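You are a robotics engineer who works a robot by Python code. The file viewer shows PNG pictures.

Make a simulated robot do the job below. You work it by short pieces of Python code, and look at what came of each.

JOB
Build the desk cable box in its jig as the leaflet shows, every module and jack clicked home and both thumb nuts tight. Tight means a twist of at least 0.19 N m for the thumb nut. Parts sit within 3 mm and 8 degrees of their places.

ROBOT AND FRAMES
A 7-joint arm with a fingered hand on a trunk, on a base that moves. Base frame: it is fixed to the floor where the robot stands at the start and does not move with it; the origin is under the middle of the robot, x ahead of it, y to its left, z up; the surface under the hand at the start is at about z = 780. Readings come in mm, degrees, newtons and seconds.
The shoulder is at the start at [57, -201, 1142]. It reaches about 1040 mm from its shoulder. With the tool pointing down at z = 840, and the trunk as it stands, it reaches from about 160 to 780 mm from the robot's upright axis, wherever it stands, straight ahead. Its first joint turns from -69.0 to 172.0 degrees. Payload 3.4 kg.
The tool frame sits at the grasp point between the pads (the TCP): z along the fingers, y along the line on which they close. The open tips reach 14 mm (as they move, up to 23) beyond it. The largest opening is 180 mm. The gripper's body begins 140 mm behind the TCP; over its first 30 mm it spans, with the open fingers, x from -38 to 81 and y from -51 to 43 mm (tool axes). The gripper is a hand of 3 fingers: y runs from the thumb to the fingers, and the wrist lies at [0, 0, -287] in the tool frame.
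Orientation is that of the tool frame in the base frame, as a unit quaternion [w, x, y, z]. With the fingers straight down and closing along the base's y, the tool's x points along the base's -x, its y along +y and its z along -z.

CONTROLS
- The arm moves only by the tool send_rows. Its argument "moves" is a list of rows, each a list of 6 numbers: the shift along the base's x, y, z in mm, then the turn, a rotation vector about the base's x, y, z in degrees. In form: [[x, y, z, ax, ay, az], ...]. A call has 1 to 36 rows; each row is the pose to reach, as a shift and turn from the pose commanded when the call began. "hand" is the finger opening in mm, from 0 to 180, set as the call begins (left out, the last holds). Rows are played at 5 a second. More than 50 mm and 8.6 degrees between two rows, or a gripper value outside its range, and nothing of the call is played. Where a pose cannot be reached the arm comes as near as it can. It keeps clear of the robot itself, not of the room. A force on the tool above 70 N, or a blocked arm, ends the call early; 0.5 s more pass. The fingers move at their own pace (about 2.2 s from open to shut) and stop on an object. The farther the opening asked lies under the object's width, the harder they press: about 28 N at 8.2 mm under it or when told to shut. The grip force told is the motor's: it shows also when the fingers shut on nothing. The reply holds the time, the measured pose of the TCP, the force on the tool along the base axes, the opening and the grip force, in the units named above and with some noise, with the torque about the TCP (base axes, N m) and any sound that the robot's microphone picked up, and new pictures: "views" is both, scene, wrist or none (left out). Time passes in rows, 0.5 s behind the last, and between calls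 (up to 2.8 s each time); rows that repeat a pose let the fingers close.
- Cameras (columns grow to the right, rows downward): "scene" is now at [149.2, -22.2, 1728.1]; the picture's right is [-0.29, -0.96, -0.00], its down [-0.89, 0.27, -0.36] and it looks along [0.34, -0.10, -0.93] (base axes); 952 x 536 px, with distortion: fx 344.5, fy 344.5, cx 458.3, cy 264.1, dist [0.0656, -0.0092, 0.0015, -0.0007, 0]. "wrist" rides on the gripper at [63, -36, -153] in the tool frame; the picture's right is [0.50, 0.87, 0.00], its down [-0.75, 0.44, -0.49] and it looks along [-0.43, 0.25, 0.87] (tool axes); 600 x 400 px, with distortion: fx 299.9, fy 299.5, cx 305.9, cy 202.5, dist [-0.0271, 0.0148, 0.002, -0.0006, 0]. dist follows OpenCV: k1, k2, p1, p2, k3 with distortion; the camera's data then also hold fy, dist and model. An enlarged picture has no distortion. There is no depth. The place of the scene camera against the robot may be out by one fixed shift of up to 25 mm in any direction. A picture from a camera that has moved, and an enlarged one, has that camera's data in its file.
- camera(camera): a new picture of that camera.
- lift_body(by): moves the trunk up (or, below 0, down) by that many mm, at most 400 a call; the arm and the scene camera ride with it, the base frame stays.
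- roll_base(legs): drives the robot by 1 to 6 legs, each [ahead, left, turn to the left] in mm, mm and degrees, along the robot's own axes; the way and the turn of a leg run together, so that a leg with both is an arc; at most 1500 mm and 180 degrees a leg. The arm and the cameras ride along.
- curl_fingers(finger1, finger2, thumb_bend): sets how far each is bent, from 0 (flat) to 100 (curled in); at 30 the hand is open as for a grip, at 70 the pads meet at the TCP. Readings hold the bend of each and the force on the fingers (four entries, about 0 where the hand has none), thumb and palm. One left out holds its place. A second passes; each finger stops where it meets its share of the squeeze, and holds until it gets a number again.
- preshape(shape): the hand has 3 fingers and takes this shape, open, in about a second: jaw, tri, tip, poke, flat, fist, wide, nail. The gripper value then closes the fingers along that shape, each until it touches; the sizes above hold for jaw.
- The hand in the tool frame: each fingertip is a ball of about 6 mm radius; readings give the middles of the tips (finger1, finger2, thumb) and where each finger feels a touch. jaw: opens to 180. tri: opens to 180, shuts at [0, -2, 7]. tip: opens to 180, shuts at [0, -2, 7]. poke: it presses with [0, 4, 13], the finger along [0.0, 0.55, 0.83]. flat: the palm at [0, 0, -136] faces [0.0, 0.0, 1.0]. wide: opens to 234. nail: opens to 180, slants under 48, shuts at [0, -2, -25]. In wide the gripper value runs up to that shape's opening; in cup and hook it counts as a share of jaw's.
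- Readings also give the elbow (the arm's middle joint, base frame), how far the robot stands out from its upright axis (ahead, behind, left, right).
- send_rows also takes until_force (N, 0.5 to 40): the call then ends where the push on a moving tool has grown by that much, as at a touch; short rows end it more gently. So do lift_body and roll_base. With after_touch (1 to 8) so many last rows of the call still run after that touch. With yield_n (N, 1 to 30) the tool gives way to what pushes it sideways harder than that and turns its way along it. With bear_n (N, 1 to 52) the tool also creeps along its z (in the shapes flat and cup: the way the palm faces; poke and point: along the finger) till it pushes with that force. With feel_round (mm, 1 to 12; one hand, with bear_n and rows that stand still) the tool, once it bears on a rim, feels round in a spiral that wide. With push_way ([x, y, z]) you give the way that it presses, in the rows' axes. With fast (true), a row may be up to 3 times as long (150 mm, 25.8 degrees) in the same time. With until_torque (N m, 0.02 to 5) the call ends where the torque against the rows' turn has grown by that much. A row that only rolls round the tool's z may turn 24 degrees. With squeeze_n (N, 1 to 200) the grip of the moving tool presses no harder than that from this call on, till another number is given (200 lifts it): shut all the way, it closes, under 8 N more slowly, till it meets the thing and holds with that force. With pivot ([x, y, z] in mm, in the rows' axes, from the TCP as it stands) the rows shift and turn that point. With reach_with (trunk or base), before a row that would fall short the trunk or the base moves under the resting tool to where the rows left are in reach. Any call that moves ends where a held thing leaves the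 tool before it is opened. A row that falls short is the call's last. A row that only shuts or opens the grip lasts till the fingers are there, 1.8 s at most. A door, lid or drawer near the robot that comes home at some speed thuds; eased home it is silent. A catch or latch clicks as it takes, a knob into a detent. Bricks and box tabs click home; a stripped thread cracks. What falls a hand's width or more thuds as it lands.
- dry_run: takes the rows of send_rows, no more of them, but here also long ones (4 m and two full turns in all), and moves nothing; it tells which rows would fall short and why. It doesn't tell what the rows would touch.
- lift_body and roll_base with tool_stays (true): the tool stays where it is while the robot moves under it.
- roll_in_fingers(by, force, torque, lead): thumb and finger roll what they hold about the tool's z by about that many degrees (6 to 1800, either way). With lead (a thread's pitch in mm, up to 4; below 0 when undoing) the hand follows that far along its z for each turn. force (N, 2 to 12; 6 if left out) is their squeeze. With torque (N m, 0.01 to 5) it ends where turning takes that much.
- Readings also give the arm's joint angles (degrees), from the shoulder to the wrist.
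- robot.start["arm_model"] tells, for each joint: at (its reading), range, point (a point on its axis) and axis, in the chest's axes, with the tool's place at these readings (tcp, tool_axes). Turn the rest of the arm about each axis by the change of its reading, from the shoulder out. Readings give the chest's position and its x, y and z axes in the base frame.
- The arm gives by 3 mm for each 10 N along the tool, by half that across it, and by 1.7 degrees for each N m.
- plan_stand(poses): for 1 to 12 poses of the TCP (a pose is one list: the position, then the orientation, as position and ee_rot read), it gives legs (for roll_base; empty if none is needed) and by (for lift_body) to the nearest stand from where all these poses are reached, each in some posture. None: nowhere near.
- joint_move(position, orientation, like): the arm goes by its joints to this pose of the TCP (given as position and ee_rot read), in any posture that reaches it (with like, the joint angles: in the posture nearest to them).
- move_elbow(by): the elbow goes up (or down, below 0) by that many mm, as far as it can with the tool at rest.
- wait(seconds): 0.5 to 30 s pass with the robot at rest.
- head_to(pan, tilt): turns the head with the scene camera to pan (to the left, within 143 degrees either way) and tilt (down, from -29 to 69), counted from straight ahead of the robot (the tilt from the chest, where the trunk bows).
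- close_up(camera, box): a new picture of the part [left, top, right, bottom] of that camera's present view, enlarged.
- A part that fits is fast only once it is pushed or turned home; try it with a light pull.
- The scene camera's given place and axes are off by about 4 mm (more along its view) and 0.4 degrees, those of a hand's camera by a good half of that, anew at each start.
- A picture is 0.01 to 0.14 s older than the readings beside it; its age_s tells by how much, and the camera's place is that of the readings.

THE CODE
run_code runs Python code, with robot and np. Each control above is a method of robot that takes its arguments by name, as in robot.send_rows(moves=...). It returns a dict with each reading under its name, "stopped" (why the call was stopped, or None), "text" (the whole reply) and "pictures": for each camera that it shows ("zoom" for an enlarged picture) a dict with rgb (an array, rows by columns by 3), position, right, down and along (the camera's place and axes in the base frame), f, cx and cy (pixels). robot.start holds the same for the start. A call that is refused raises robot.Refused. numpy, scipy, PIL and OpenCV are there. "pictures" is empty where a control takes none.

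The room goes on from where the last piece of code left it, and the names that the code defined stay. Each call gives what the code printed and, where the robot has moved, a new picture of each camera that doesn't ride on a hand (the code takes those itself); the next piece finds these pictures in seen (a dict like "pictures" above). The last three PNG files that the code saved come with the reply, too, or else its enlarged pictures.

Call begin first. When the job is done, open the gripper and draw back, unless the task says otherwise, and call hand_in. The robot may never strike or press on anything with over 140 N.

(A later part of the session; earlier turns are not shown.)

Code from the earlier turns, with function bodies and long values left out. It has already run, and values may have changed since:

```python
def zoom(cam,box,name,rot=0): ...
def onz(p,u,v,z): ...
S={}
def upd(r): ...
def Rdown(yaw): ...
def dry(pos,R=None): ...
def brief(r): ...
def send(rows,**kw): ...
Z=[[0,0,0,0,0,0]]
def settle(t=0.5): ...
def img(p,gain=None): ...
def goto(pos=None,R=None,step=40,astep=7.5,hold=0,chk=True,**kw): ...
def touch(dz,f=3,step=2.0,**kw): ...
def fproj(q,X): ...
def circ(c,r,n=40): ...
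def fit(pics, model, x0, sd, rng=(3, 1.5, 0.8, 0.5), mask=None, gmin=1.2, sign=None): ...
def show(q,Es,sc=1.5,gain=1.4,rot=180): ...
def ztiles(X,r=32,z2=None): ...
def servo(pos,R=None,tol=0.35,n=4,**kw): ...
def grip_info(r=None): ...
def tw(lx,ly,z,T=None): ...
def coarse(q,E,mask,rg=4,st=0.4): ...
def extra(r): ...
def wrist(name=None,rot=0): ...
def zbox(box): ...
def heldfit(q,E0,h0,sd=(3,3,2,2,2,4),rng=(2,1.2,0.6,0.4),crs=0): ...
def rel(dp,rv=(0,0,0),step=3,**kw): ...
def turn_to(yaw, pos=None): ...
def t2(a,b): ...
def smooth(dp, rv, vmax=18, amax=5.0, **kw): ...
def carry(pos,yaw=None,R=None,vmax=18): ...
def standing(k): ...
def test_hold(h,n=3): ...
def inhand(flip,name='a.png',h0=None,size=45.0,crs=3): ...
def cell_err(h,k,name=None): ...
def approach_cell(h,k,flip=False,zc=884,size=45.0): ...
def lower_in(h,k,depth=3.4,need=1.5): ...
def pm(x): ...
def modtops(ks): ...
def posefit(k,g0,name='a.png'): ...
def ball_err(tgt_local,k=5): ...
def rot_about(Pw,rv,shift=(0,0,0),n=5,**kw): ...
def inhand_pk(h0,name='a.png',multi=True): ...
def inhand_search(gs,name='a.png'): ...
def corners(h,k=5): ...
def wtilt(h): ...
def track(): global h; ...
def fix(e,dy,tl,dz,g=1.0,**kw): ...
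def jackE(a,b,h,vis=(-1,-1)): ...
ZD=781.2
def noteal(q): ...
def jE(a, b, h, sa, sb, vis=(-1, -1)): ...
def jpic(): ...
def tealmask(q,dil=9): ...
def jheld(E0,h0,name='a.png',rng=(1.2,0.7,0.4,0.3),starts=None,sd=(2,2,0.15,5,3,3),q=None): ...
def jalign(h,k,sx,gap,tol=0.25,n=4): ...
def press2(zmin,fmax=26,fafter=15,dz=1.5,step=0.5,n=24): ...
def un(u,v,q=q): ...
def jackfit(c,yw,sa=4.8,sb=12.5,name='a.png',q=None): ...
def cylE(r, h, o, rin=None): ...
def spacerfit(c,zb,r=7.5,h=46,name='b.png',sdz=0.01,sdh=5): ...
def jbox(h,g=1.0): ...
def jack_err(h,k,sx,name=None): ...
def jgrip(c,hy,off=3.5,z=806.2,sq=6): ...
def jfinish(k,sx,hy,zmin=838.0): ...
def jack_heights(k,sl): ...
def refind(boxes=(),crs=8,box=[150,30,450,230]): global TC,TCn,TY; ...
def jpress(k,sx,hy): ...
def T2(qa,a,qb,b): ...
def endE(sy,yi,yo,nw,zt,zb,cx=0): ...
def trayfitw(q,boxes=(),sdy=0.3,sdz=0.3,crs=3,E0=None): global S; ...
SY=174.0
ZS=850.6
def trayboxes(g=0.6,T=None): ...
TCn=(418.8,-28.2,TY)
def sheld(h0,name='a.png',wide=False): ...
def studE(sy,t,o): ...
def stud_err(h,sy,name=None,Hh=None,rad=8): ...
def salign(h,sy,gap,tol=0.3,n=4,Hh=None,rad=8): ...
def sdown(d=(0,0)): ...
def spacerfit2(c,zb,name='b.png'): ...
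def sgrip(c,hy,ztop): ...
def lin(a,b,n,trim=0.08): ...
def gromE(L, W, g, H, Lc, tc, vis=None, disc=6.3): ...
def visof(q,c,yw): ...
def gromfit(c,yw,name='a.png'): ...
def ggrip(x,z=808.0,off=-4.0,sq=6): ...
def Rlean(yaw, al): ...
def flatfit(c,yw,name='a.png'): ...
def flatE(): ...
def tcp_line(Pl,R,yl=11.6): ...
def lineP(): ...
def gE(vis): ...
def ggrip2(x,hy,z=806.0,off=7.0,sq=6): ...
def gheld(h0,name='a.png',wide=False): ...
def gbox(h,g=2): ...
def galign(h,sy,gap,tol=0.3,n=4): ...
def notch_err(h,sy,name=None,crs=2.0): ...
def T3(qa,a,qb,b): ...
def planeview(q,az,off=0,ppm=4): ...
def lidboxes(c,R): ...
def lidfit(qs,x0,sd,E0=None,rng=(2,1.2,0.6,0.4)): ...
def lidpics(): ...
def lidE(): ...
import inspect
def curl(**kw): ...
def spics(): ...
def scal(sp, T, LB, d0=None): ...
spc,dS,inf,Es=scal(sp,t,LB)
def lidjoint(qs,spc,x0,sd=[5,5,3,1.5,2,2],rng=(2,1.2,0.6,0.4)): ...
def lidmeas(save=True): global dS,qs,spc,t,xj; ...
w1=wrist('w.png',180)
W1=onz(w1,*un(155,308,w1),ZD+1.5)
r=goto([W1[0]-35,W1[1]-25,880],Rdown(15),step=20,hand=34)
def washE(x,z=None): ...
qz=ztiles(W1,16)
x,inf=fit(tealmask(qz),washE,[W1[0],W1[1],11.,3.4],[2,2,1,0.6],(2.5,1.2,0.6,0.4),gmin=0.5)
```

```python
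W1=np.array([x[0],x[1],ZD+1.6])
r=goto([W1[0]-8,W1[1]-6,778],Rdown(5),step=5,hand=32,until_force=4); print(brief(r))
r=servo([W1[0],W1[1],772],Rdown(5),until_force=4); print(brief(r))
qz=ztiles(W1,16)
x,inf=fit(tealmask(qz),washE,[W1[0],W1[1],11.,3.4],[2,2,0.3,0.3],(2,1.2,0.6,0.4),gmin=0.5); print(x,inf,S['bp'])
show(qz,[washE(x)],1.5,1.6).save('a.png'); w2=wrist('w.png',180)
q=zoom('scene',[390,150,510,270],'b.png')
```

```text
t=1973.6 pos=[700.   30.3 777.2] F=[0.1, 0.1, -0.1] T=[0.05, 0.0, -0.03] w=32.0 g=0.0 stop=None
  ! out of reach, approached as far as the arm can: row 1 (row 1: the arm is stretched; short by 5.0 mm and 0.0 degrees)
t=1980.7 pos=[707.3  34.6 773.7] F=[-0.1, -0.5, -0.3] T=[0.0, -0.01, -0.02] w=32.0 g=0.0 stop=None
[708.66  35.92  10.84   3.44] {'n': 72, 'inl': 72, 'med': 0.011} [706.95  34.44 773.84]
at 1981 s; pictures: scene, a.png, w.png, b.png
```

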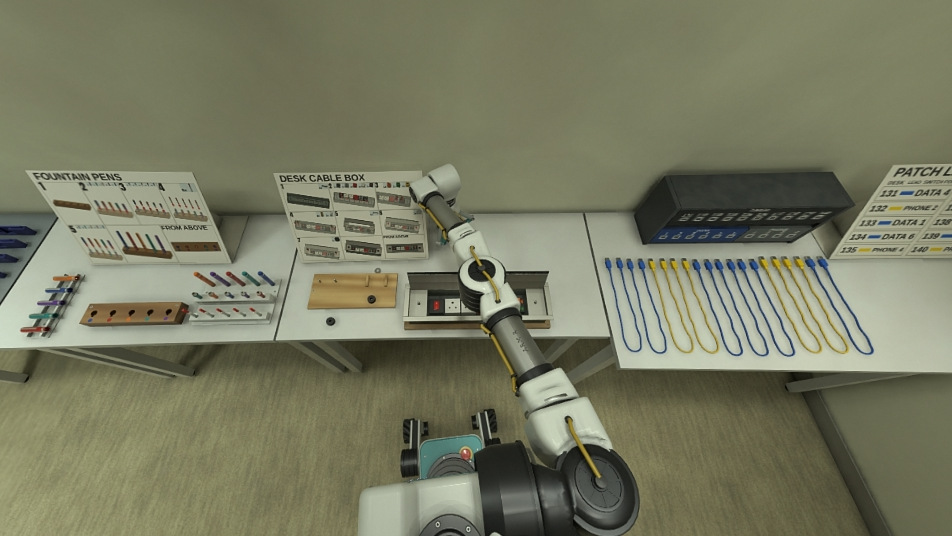

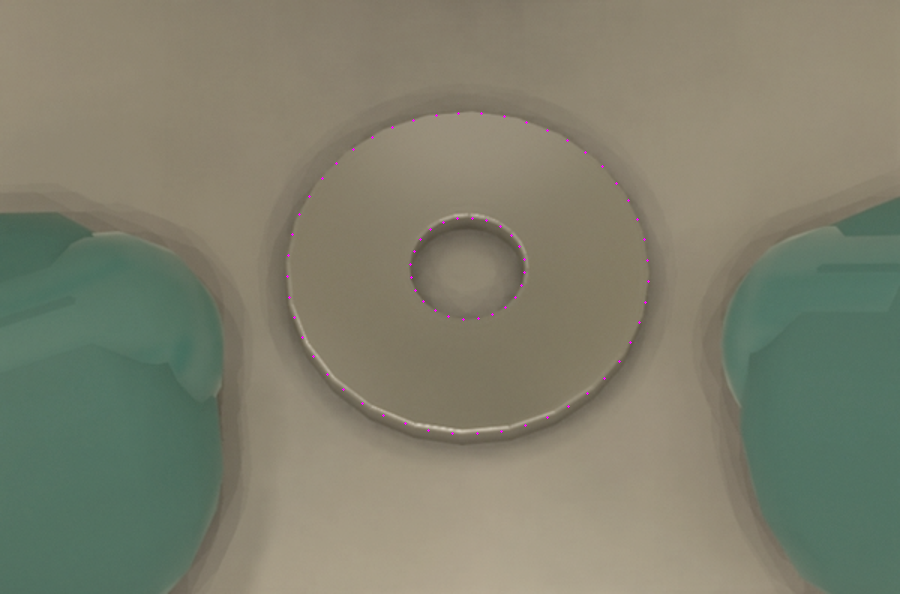

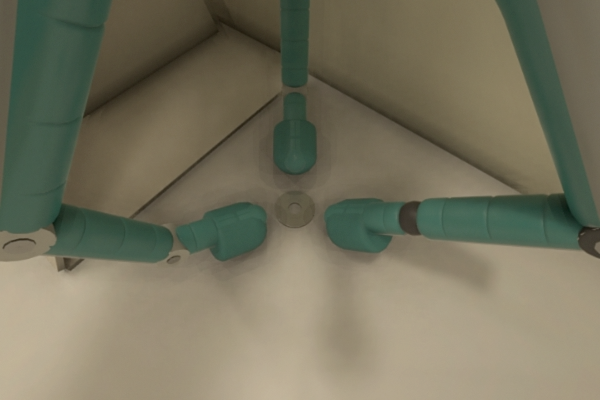

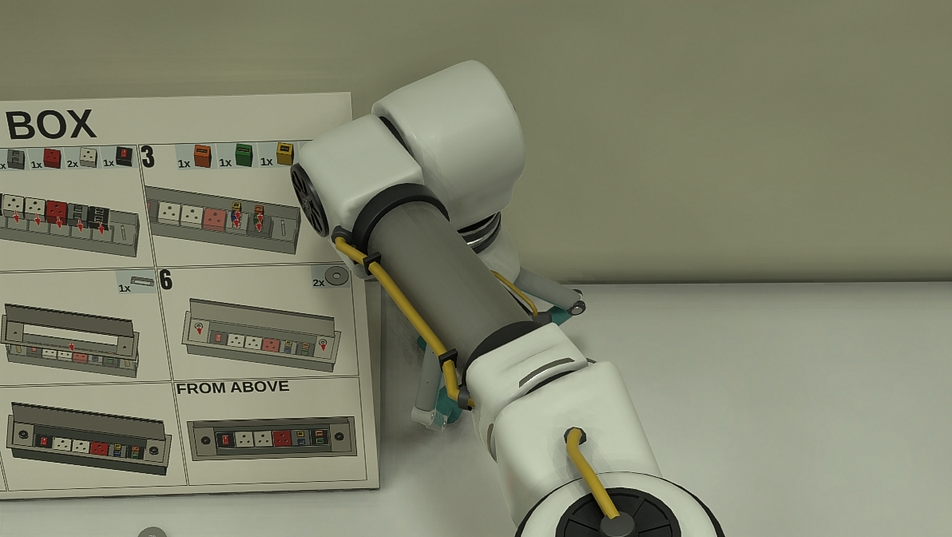

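```python
qS=q; jS=S['r']['joint angles']; print(jS,S['r']['elbow'])
for k in('position','right','down','along'): qS[k]=np.array(qS[k],float)
off=dS[:3]
for nm,P in (('wrist',[707.3,34.6,1060.7]),('tcp',[707.3,34.6,773.7]),('leaf top',[707,95,1098]),('leaf bot',[605,105,781]),('corner',[799.5,90.2,784.2])):
    print(nm,fproj(qS,np.array(P,float)+off))
r=rel([-25,-25,12],step=5); print(brief(r))
r=goto([640,-30,850],Rdown(5),step=15); print(brief(r)); settle(0.8)
q=zoom('scene',[270,150,450,270],'b.png')
print(robot.start['arm_model'])
```

```text
[81.6, -9.4, -93.4, 14.0, 88.5, -78.2, -71.4] [341.9, -14.2, 1135.6]
wrist [447.89 136.75]
tcp [461.85 383.  ]
leaf top [345.68 103.89]
leaf bot [381.51 501.14]
corner [382.14 286.6 ]
t=1983.4 pos=[682.1  11.1 783.9] F=[0.6, -0.6, 0.0] T=[0.01, 0.01, 0.0] w=32.0 g=0.1 stop=None
t=1985.1 pos=[638.5 -32.9 850.7] F=[-0.6, -1.0, -0.2] T=[0.02, -0.02, -0.01] w=32.0 g=0.1 stop=None
{'at': [110.93, 5.32, -66.57, 85.05, 102.73, -115.22, -4.6], 'range': [[-66.0, 170.0], [-23.0, 147.0], [-147.0, 147.0], [2.0, 144.0], [-164.0, 164.0], [-115.0, 115.0], [-172.0, 172.0]], 'point': [[15.3, -124.1, 0.4], [15.2, -199.0, 0.5], [122.4, -209.6, 42.0], [370.5, -205.2, 151.8], [402.2, -108.0, 211.0], [471.7, 104.8, 323.4], [478.9, 104.6, 268.8]], 'axis': [[-0.0002, -1.0, 0.0017], [0.3611, -0.0017, -0.9325], [0.9285, -0.0923, 0.3597], [-0.3658, -0.3944, 0.843], [0.0163, 0.9029, 0.4295], [0.9883, -0.0797, 0.1301], [0.1303, -0.0026, -0.9915]], 'slides': [False, False, False, False, False, False, False], 'tcp': [509.2, 104.0, 38.6], 'tool_axes': [[-0.9915, -0.0005, -0.1303], [-0.0002, 1.0, -0.0026], [0.1303, -0.0026, -0.9915]]}
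at 1986 s; pictures: scene, b.png
```

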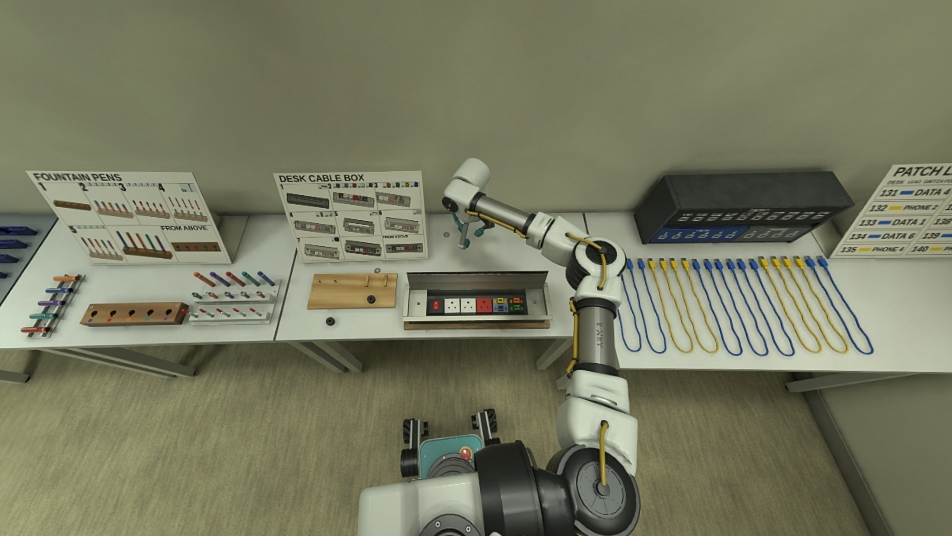

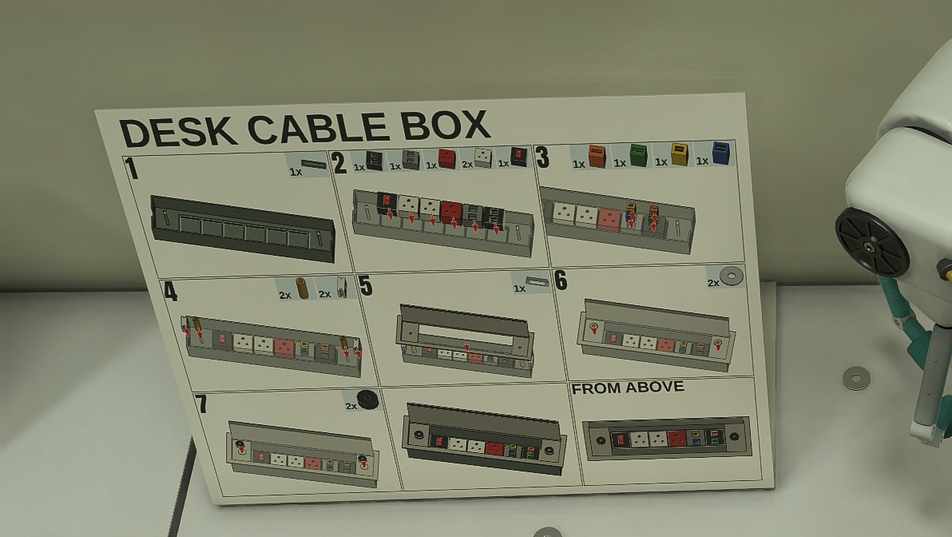

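```python
r=goto([630,-40,900],Rdown(5),step=15)
r=upd(robot.roll_base(legs=[[90,-110,0]],tool_stays=True)); extra(r); r=settle(1); print(brief(r), r['robot x, y, heading'], r['joint angles'], r['elbow'])
```

```text
t=1991.9 pos=[627.3 -39.  899.9] F=[1.0, 0.5, 0.2] T=[0.0, -0.03, -0.03] w=32.0 g=0.1 stop=None [27.5, -17.8, -0.5] [92.2, 24.5, -92.2, 97.7, 88.7, -87.3, -22.1] [427.5, -346.2, 1205.2]
at 1992 s; pictures: scene
```

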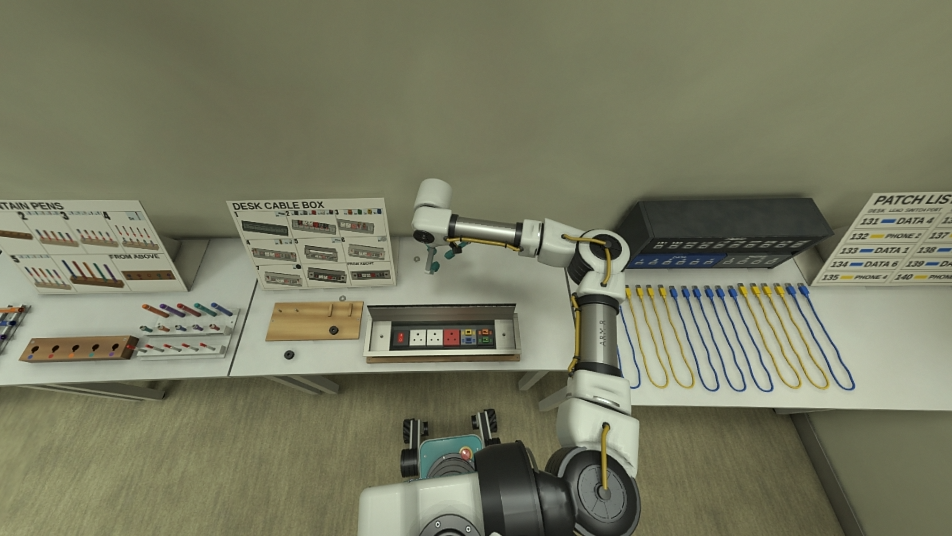

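```python
print(dry([W1[0],W1[1],755],Rdown(5)))
r=goto([W1[0]-18,W1[1]-16,790],Rdown(5),step=15); settle(0.8); print(brief(S['r']), S['r']['joint angles'], S['r']['elbow'])
qz=ztiles(W1,18)
d=coarse(tealmask(qz),washE([W1[0],W1[1],10.9,3.45]),lambda q,X:np.ones(len(X),bool),6,0.4)
x,inf=fit(tealmask(qz),washE,[W1[0]+d[0],W1[1]+d[1],10.9,3.45],[2,2,0.3,0.3],(1.2,0.6,0.4),gmin=0.5); print(x,inf,S['bp'])
show(qz,[washE(x)],1.0,1.6).save('a.png')
q=zoom('scene',[350,170,480,290],'b.png')
```

```text
every row is in reach
t=1995.3 pos=[691.2  19.9 789.6] F=[-0.1, 0.9, 0.1] T=[0.0, -0.02, -0.01] w=32.0 g=0.1 stop=None [83.7, 8.8, -96.3, 71.4, 83.0, -79.8, -31.6] [441.1, -246.4, 1145.5]
[707.86  36.06  10.81   3.4 ] {'n': 72, 'inl': 72, 'med': 0.006} [691.11  19.93 789.99]
at 1995 s; pictures: scene, a.png, b.png
```

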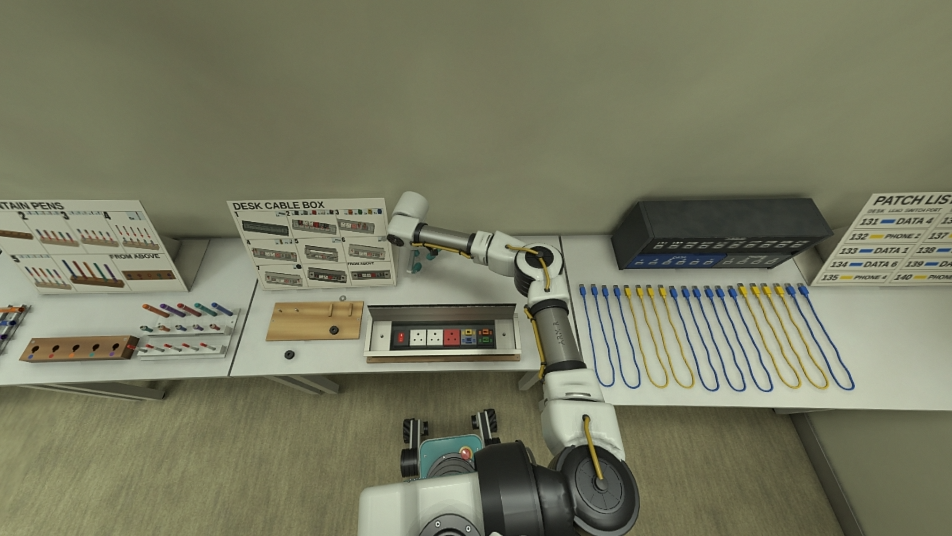

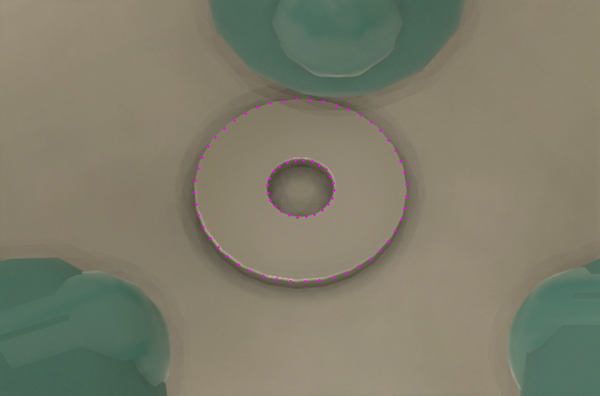

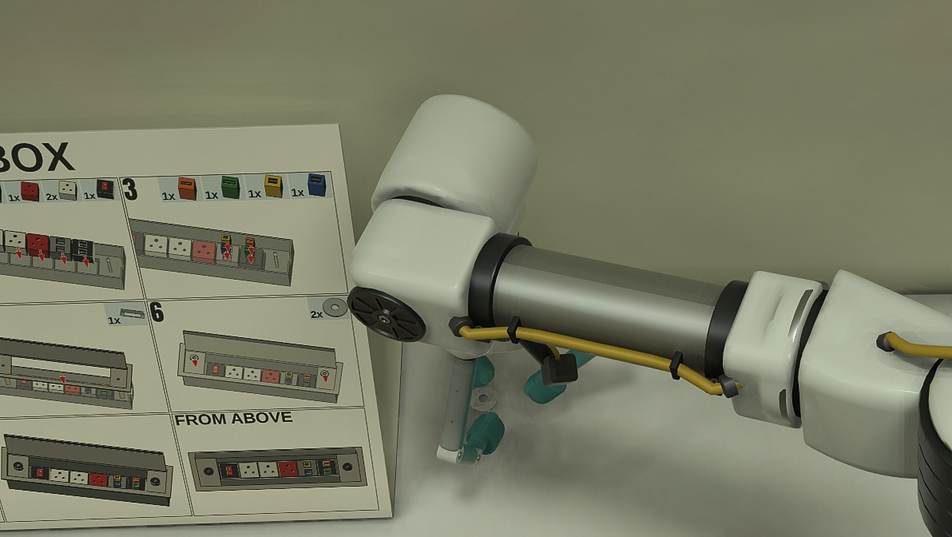

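```python
W1=np.array([x[0],x[1],ZD+1.6])
def washfit(W,rad=3):
    qz=ztiles(W,16); z=W[2]
    d=coarse(tealmask(qz),washE([W[0],W[1],10.85,3.42],z),lambda q,X:np.ones(len(X),bool),rad,0.4)
    x,inf=fit(tealmask(qz),lambda x:washE(x,z),[W[0]+d[0],W[1]+d[1],10.85,3.42],[2,2,0.3,0.3],(1.2,0.6,0.4),gmin=0.5)
    print('washer',x,inf,'rel TCP',x[:2]-S['bp'][:2],S['bp'][2]); return np.array([x[0],x[1],z]),qz
r=goto([W1[0],W1[1],770],Rdown(5),step=4,until_force=4); settle(0.6); print(brief(S['r']))
for i in range(3):
    W1,qz=washfit(W1); e=W1[:2]-S['bp'][:2]
    if np.linalg.norm(e)<0.6: break
    rel([e[0],e[1],0]); settle(0.6)
r=touch(-12,3,1.0); print(brief(r)); r=settle(0.5); print(brief(r)); print(grip_info(r), r['finger forces'])
W1,qz=washfit(W1); img(qz,1.5).rotate(180).save('a.png')
q=zoom('scene',[350,170,480,290],'b.png')
```

```text
t=1998.0 pos=[707.7  37.2 771. ] F=[0.4, -0.1, -0.6] T=[-0.05, -0.02, -0.04] w=32.0 g=0.1 stop=None
washer [708.42  36.25  10.81   3.43] {'n': 72, 'inl': 72, 'med': 0.009} rel TCP [ 1.1  -0.87] 771.0902984171867
washer [708.17  36.52  10.82   3.43] {'n': 72, 'inl': 72, 'med': 0.01} rel TCP [0.09 0.9 ] 770.9216387464849
washer [708.15  36.49  10.82   3.43] {'n': 71, 'inl': 71, 'med': 0.009} rel TCP [-0.23  0.47] 770.6216422034038
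  ! stopped in row 12: the force on the tool changed by as much as was asked; the commanded pose now lies on the row's line, as far along as the tool got
t=2003.0 pos=[707.4  37.  761.9] F=[-0.4, -0.7, 3.4] T=[-0.04, 0.0, 0.0] w=31.8 g=0.0 stop=stopped in row 12: the force on the tool changed by as much as was asked; the commanded pose now lies on the row's line, as far along as the tool got
t=2003.5 pos=[707.4  37.1 761.9] F=[0.5, -0.5, 2.5] T=[-0.04, -0.05, -0.01] w=31.8 g=0.0 stop=None
w=31.8 g=0.0 ff=[0.1, 0.0, 0.0, 0.1] tips=[[18.5, 10.5, -24.7], [-19.1, 11.0, -25.1], [0.4, -21.5, -24.4]] touch=[None, None, [1.4, -22.0, -16.5]] F=[-0.88, -0.27, 2.46] [0.1, 0.0, 0.0, 0.1, 2.4, 0.0]
washer [707.24  36.23  10.91   3.35] {'n': 60, 'inl': 58, 'med': 0.08} rel TCP [-0.11 -0.95] 762.0593998488547
at 2004 s; pictures: scene, a.png, b.png
```

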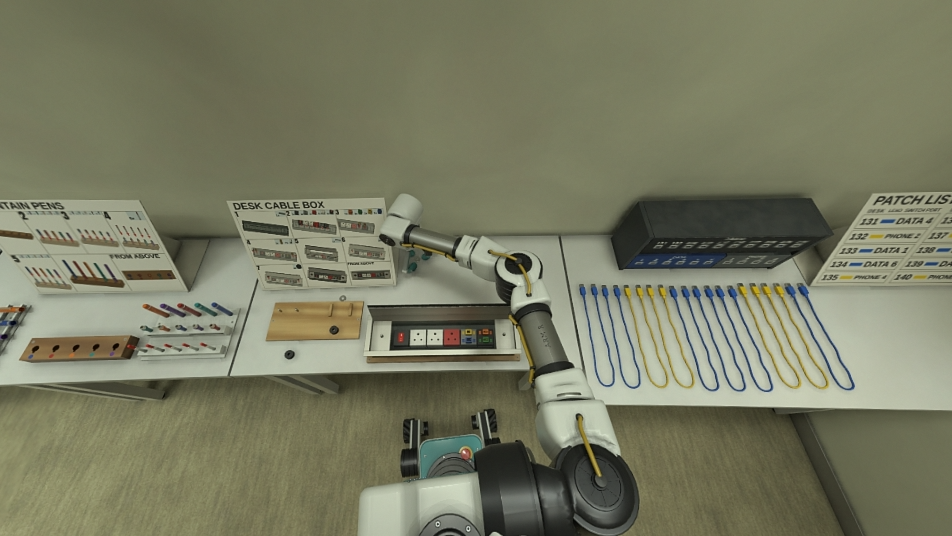

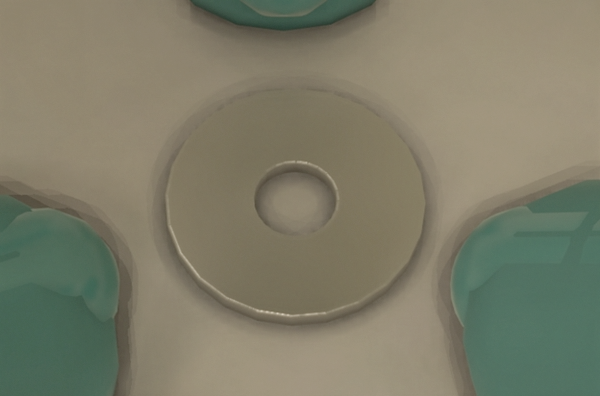

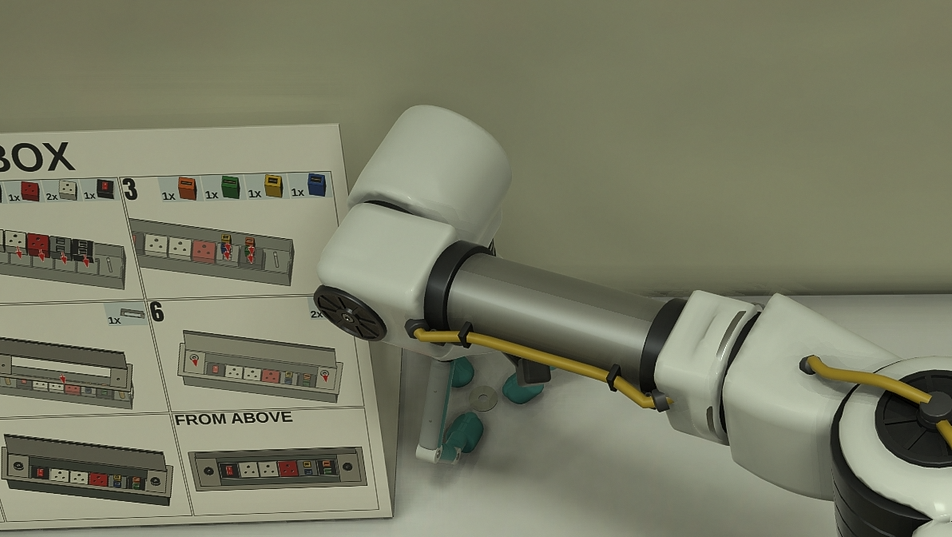

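```python
r=send(Z*10,hand=0,squeeze_n=5,bear_n=3); extra(r); print(brief(r)); print(grip_info(r), r['finger forces'])
qz=zbox([240,150,360,230]); img(qz,1.5).rotate(180).save('a.png')
r=send([[0,0,4,0,0,0],[0,0,8,0,0,0],[0,0,8,0,0,0]]); extra(r); r=settle(0.8); print(brief(r)); print(grip_info(r), r['finger forces'])
qz=zbox([240,150,360,230]); img(qz,1.5).rotate(180).save('b.png')
```

```text
t=2006.2 pos=[707.6  37.5 761.4] F=[-0.8, 0.7, 2.9] T=[-0.01, 0.01, -0.01] w=14.3 g=5.7 stop=None
w=14.3 g=5.7 ff=[5.6, 5.6, 0.1, 0.0] tips=[[12.3, 7.1, -23.8], [-13.4, 6.6, -25.4], [0.3, -13.0, -25.5]] touch=[[7.7, 7.6, -19.3], [-9.2, 6.5, -18.6], [0.0, -11.3, -19.4]] F=[-0.13, 0.36, 2.53] [5.6, 5.6, 0.1, 0.0, 5.3, 0.0]
t=2007.8 pos=[708.9  38.5 768.4] F=[-0.2, 0.7, 0.7] T=[-0.02, 0.0, 0.0] w=13.9 g=5.0 stop=None
w=13.9 g=5.0 ff=[5.5, 5.8, 0.1, 0.0] tips=[[12.3, 7.1, -23.8], [-13.4, 6.5, -23.4], [0.0, -11.9, -25.2]] touch=[[7.2, 7.6, -19.1], [-8.9, 7.0, -19.5], [0.2, -11.7, -19.0]] F=[-0.22, 0.06, -0.22] [5.5, 5.8, 0.1, 0.0, 3.6, 0.0]
at 2008 s; pictures: scene, a.png, b.png
```

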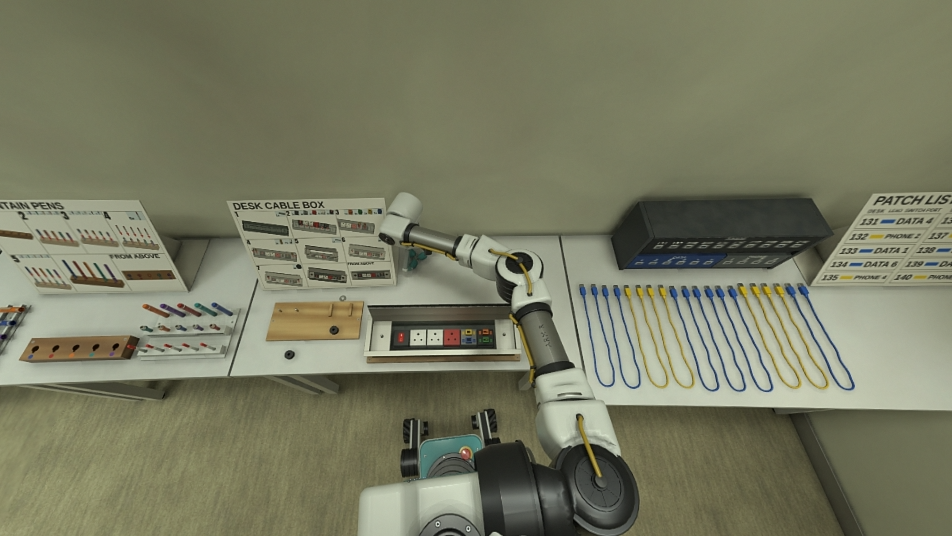

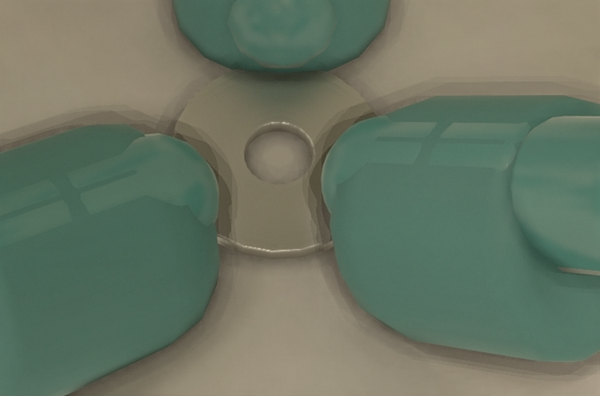

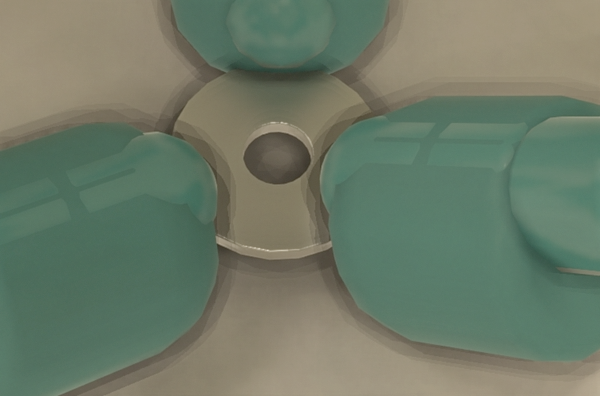

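```python
r=smooth([-35,-40,10],[0,0,0],vmax=8); settle(0.8); print(brief(S['r'])); print(grip_info(), S['r']['finger forces'])
EW=np.concatenate([circ((0,0,0),10.85,96),circ((0,0,0),3.43,40)])
def heldwash(h0,name='a.png'):
    qz=zbox([255,165,355,232]); h,inf,E=heldfit(tealmask(qz),EW,h0,sd=(2,2,0.7,3,3,0.01),rng=(1.5,0.8,0.5,0.3),crs=2)
    print('held',h,inf); show(qz,[E],1.5,1.6).save(name); return h
hW=heldwash([0.,0,21.4,0,0,0])
```

```text
t=2011.3 pos=[670.9  -2.4 778.3] F=[0.9, 0.0, -0.6] T=[-0.02, 0.01, 0.01] w=13.9 g=5.5 stop=None
w=13.9 g=5.5 ff=[5.4, 5.8, 0.2, 0.1] tips=[[12.3, 7.1, -23.8], [-13.4, 6.5, -23.4], [0.0, -11.9, -25.2]] touch=[[7.1, 8.0, -18.9], [-9.5, 6.6, -19.3], [-0.1, -10.9, -19.4]] F=[0.22, 0.14, -0.38] [5.4, 5.8, 0.2, 0.1, 3.5, 0.1]
held [-0.66 -0.48 21.46  0.04 -1.55  0.  ] {'n': 42, 'inl': 42, 'med': 0.032}
at 2011 s; pictures: scene, a.png
```

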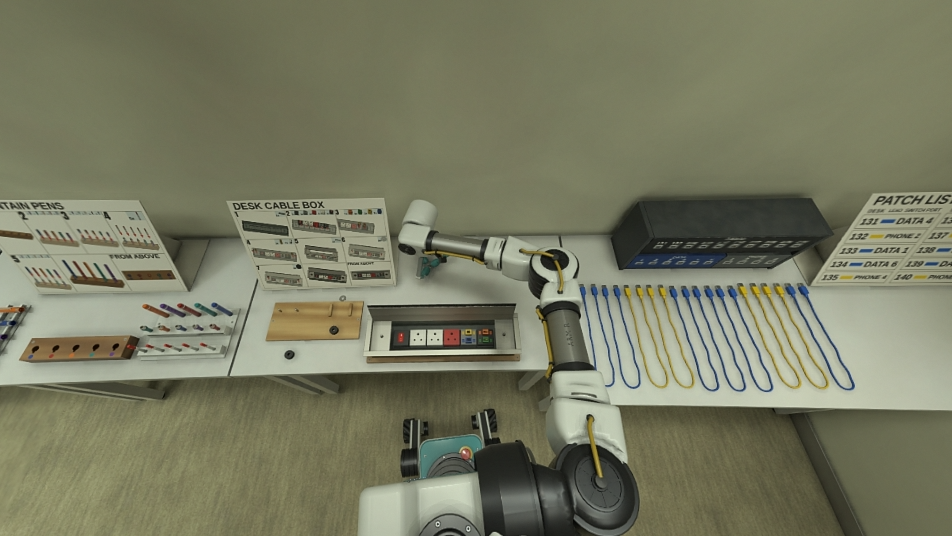

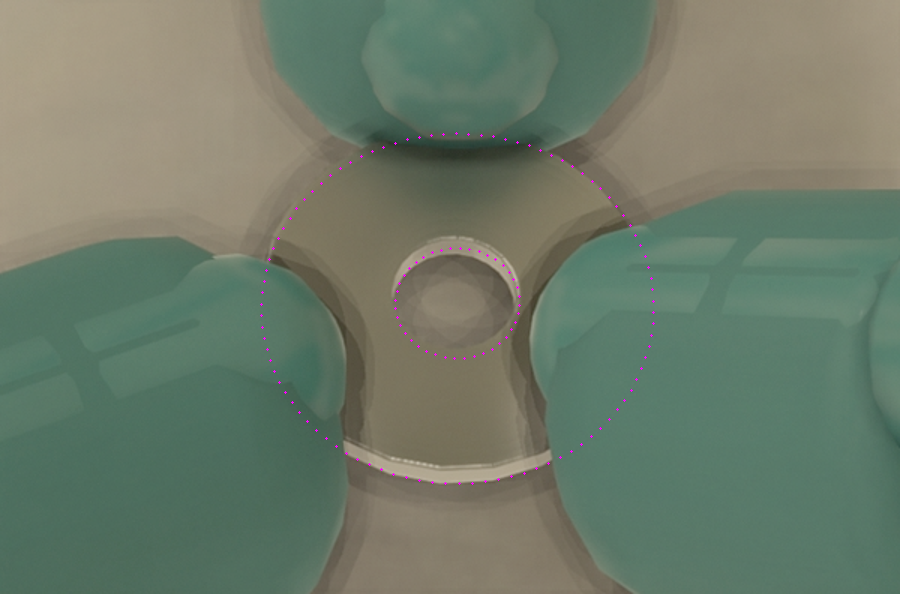

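```python
def arc(c,r,a0,a1,n):
    a=np.radians(np.linspace(a0,a1,n)); return np.stack([c[0]+r*np.cos(a),c[1]+r*np.sin(a),np.full(n,float(c[2])),-np.sin(a),np.cos(a),0*a],1)
EW=np.concatenate([circ((0,0,0),10.9,96),circ((0,0,0),3.5,40),arc((0,0,-2),10.9,170,250,24),arc((0,0,-2),3.5,-30,90,14)])
def heldwash(h0,name='a.png',crs=1.5):
    qz=zbox([255,165,355,232]); h,inf,E=heldfit(tealmask(qz),EW,h0,sd=(2,2,0.15,2,2,0.01),rng=(0.5,0.35,0.3),crs=crs)
    print('held',h,inf); show(qz,[E],1.5,1.6).save(name); return h
hW=heldwash([0.1,0,21.8,0,0,0])
for sy,yw in((1,14.2),(-1,34.2),(1,-105.8),(-1,-85.8)):
    print(sy,yw,dry(tw(0,sy*SY,820,TCn),Rdown(yw)))
```

```text
held [-0.17 -0.15 21.74  0.05  2.95  0.  ] {'n': 79, 'inl': 79, 'med': 0.063}
1 14.2 every row is in reach
-1 34.2 every row is in reach
1 -105.8 every row is in reach
-1 -85.8 every row is in reach
at 2011 s; pictures: scene, a.png
```

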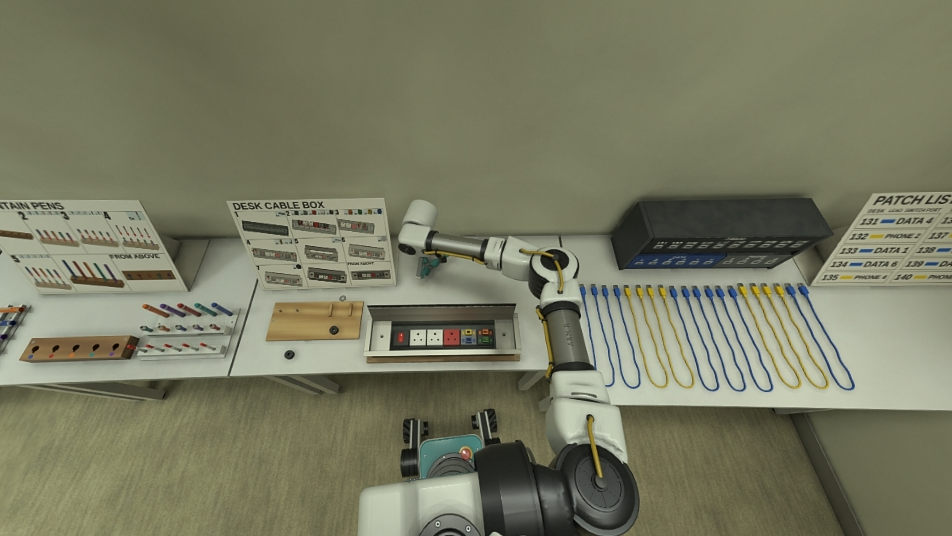

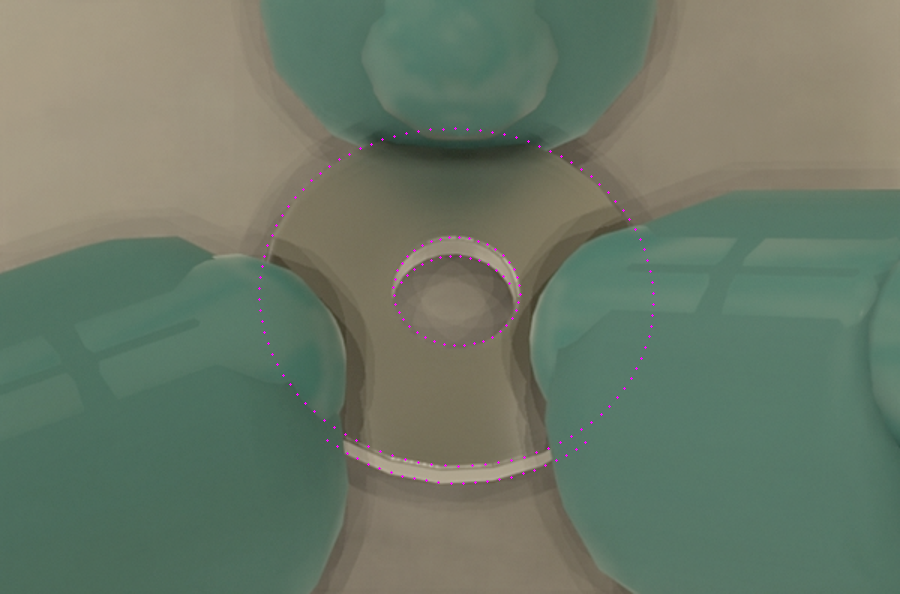

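```python
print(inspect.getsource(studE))
r=smooth([-70,-60,175],[0,0,0],vmax=16); print(brief(r))
P=tw(-12,-SY,955,TCn); S['yaw']=5
carry(P,34.2,vmax=16); print(brief(S['r'])); print(grip_info())
r=smooth([0,0,-95],[0,0,0],vmax=10,until_force=4); settle(0.8); print(brief(S['r'])); print(grip_info())
w2=wrist('w.png',180)
qz=ztiles(tw(0,-SY,ZS,TCn),14); show(qz,[studE(-1,(*TCn,0),qz['position'])],1.5,1.6).save('a.png')
q=zoom('scene',[440,270,560,380],'b.png')
```

```text
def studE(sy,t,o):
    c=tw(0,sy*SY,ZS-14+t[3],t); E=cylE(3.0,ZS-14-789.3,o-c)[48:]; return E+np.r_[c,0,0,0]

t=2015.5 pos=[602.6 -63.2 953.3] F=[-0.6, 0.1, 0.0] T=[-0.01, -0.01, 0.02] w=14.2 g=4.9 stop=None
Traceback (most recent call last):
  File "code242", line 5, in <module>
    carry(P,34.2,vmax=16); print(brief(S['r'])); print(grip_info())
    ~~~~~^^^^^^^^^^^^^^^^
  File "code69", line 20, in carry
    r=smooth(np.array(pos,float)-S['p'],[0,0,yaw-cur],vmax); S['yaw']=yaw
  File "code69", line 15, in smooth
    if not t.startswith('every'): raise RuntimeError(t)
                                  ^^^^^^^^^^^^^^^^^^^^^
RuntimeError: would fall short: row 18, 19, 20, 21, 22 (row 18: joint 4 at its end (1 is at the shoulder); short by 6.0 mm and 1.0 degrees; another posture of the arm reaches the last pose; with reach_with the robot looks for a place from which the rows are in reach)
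at 2015 s; pictures: scene
```

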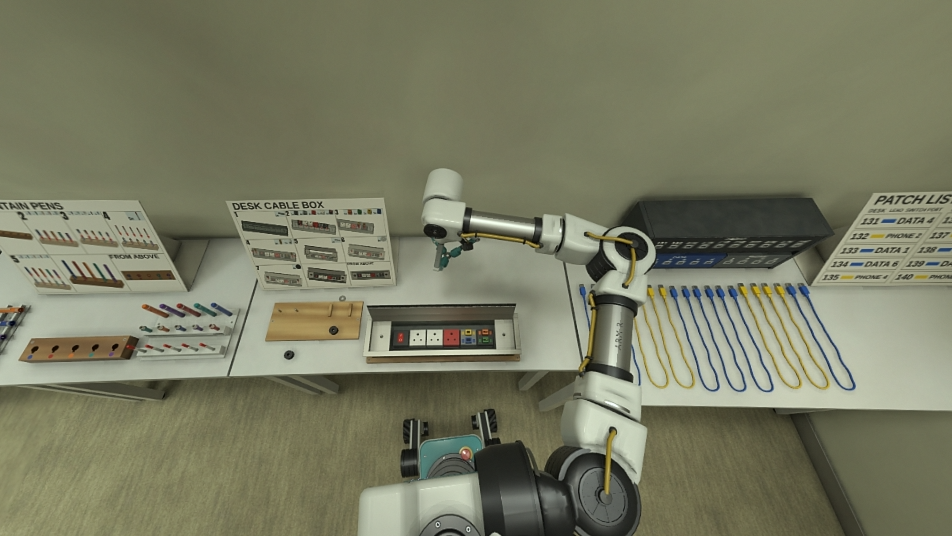

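```python
r=upd(robot.roll_base(legs=[[-90,0,0]],tool_stays=True)); extra(r); r=settle(1); print(brief(r), r['robot x, y, heading']); print(grip_info())
S['yaw']=5
carry(P,34.2,vmax=16); print(brief(S['r'])); print(grip_info())
r=smooth([0,0,-95],[0,0,0],vmax=10,until_force=4); settle(0.8); print(brief(S['r'])); print(grip_info())
w2=wrist('w.png',180)
def stE(x): return np.concatenate([circ((x[0],x[1],x[2]),2.0,32),circ((x[0]+x[3],x[1]+x[4],x[2]-10),4.0,32)])
qz=ztiles(tw(0,-SY,ZS,TCn),14); show(qz,[stE([*tw(0,-SY,ZS,TCn),0,0])],1.5,1.6).save('a.png')
q=zoom('scene',[440,250,560,360],'b.png')
```

```text
t=2018.9 pos=[605.1 -62.9 953.2] F=[0.5, 0.0, 0.2] T=[0.01, 0.0, 0.01] w=14.7 g=5.0 stop=None [-65.6, -10.6, -0.2]
w=14.7 g=5.0 ff=[4.0, 4.5, 0.0, 0.0] tips=[[11.5, 5.6, -25.3], [-12.2, 5.8, -24.8], [-0.1, -12.9, -25.3]] touch=[[8.3, 4.7, -19.8], [-9.0, 4.5, -19.1], [0.2, -12.2, -17.4]] F=[0.13, 0.23, 0.16]
t=2023.9 pos=[ 388.2 -197.4  955.2] F=[0.6, 0.4, 0.3] T=[0.01, -0.02, -0.02] w=14.4 g=4.0 stop=None
w=14.4 g=4.0 ff=[1.9, 3.6, 0.1, 0.1] tips=[[11.9, 5.9, -23.9], [-11.1, 6.2, -24.2], [-0.1, -12.9, -25.3]] touch=[[8.7, 4.3, -18.9], [-8.6, 6.2, -18.6], [0.9, -12.5, -17.7]] F=[0.6, 0.4, 0.3]
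t=2029.2 pos=[ 388.1 -199.5  859.9] F=[-0.3, 0.9, -0.4] T=[0.01, -0.01, 0.0] w=14.4 g=3.8 stop=None
w=14.4 g=3.8 ff=[2.4, 4.3, 0.1, 0.1] tips=[[11.9, 7.1, -23.4], [-12.7, 5.6, -24.9], [-0.1, -12.9, -25.3]] touch=[[9.0, 4.5, -17.7], [-9.0, 6.7, -19.2], [1.7, -11.9, -18.8]] F=[-0.03, -0.04, -0.08]
at 2029 s; pictures: scene, w.png, a.png, b.png
```

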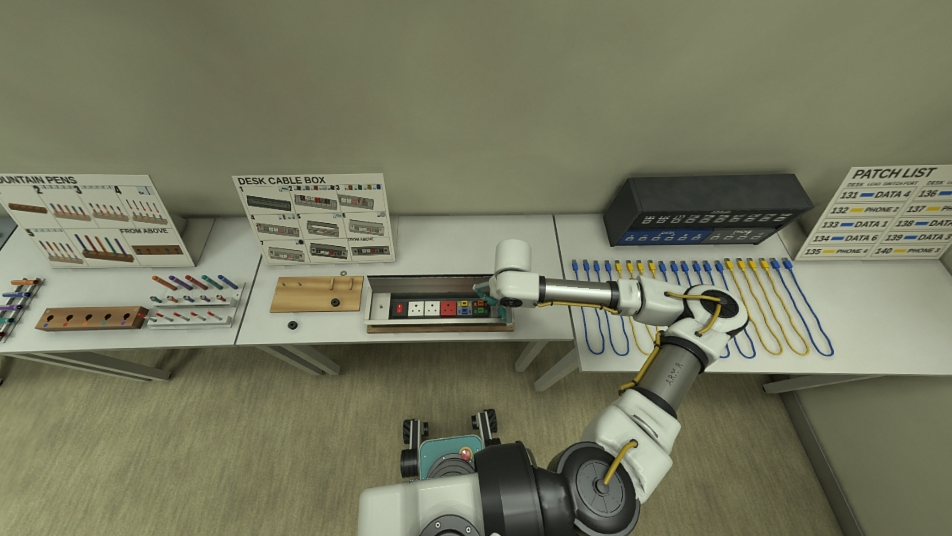

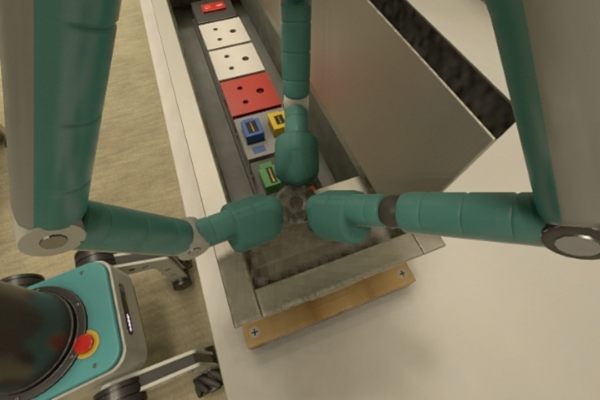

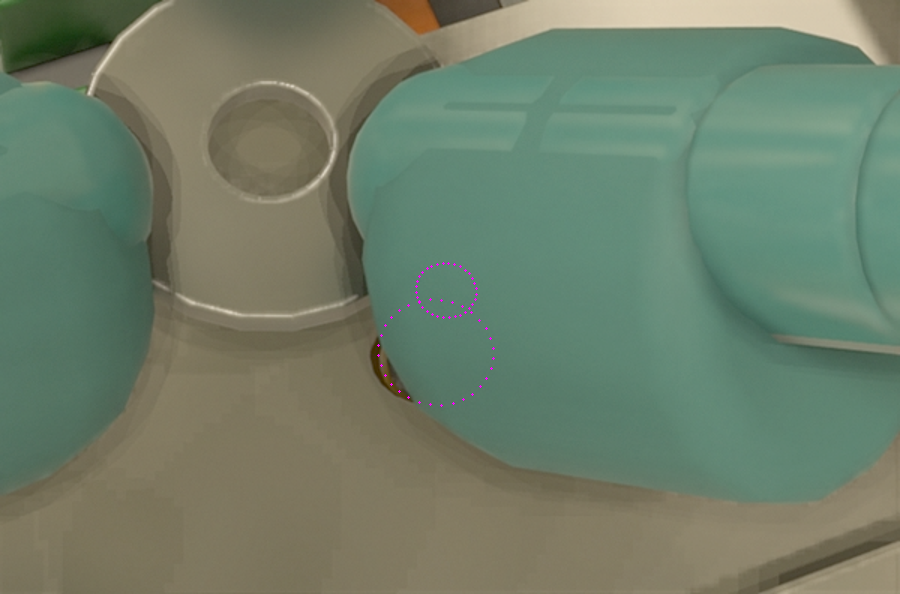

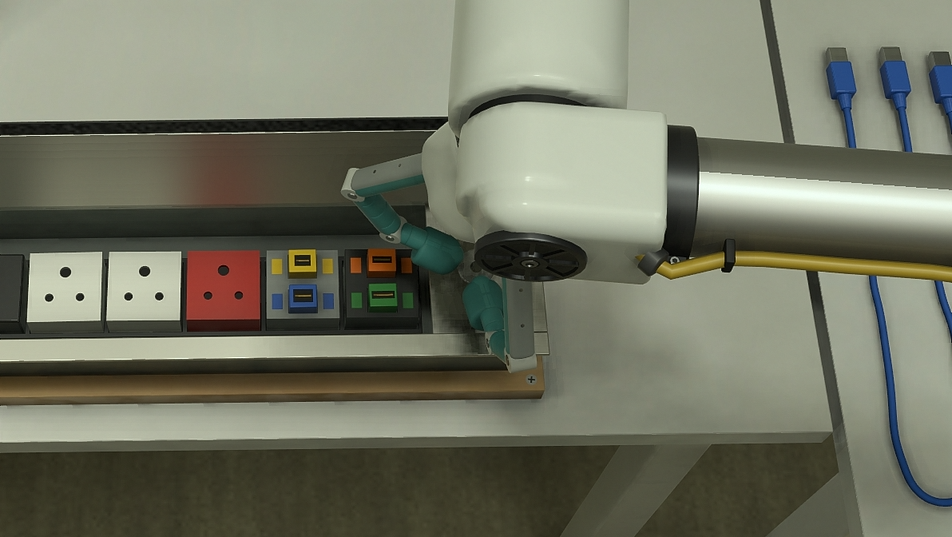

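```python
Pst=tw(0,-SY,ZS,TCn)
r=smooth([Pst[0]-S['p'][0],Pst[1]-S['p'][1],0],[0,0,0],vmax=4,until_force=3); settle(0.8); print(brief(S['r'])); print(grip_info())
hW=heldwash(hW,'b.png')
qz=zbox([250,130,360,203]); show(qz,[stE([*Pst,0,0])],1.5,1.6).save('a.png')
```

```text
t=2032.2 pos=[ 401.3 -203.3  861.1] F=[-0.6, 0.2, -0.4] T=[-0.01, 0.0, 0.04] w=14.1 g=4.8 stop=None
w=14.1 g=4.8 ff=[4.4, 4.2, 0.1, 0.1] tips=[[11.9, 7.1, -23.4], [-11.5, 5.6, -23.4], [-0.1, -12.9, -25.3]] touch=[[7.4, 7.4, -17.6], [-7.7, 5.9, -19.2], [2.2, -11.8, -18.9]] F=[0.05, -0.02, 0.01]
held [ 0.3  -0.19 18.11  0.15 -2.    0.  ] {'n': 103, 'inl': 103, 'med': 0.024}
at 2032 s; pictures: scene, b.png, a.png
```

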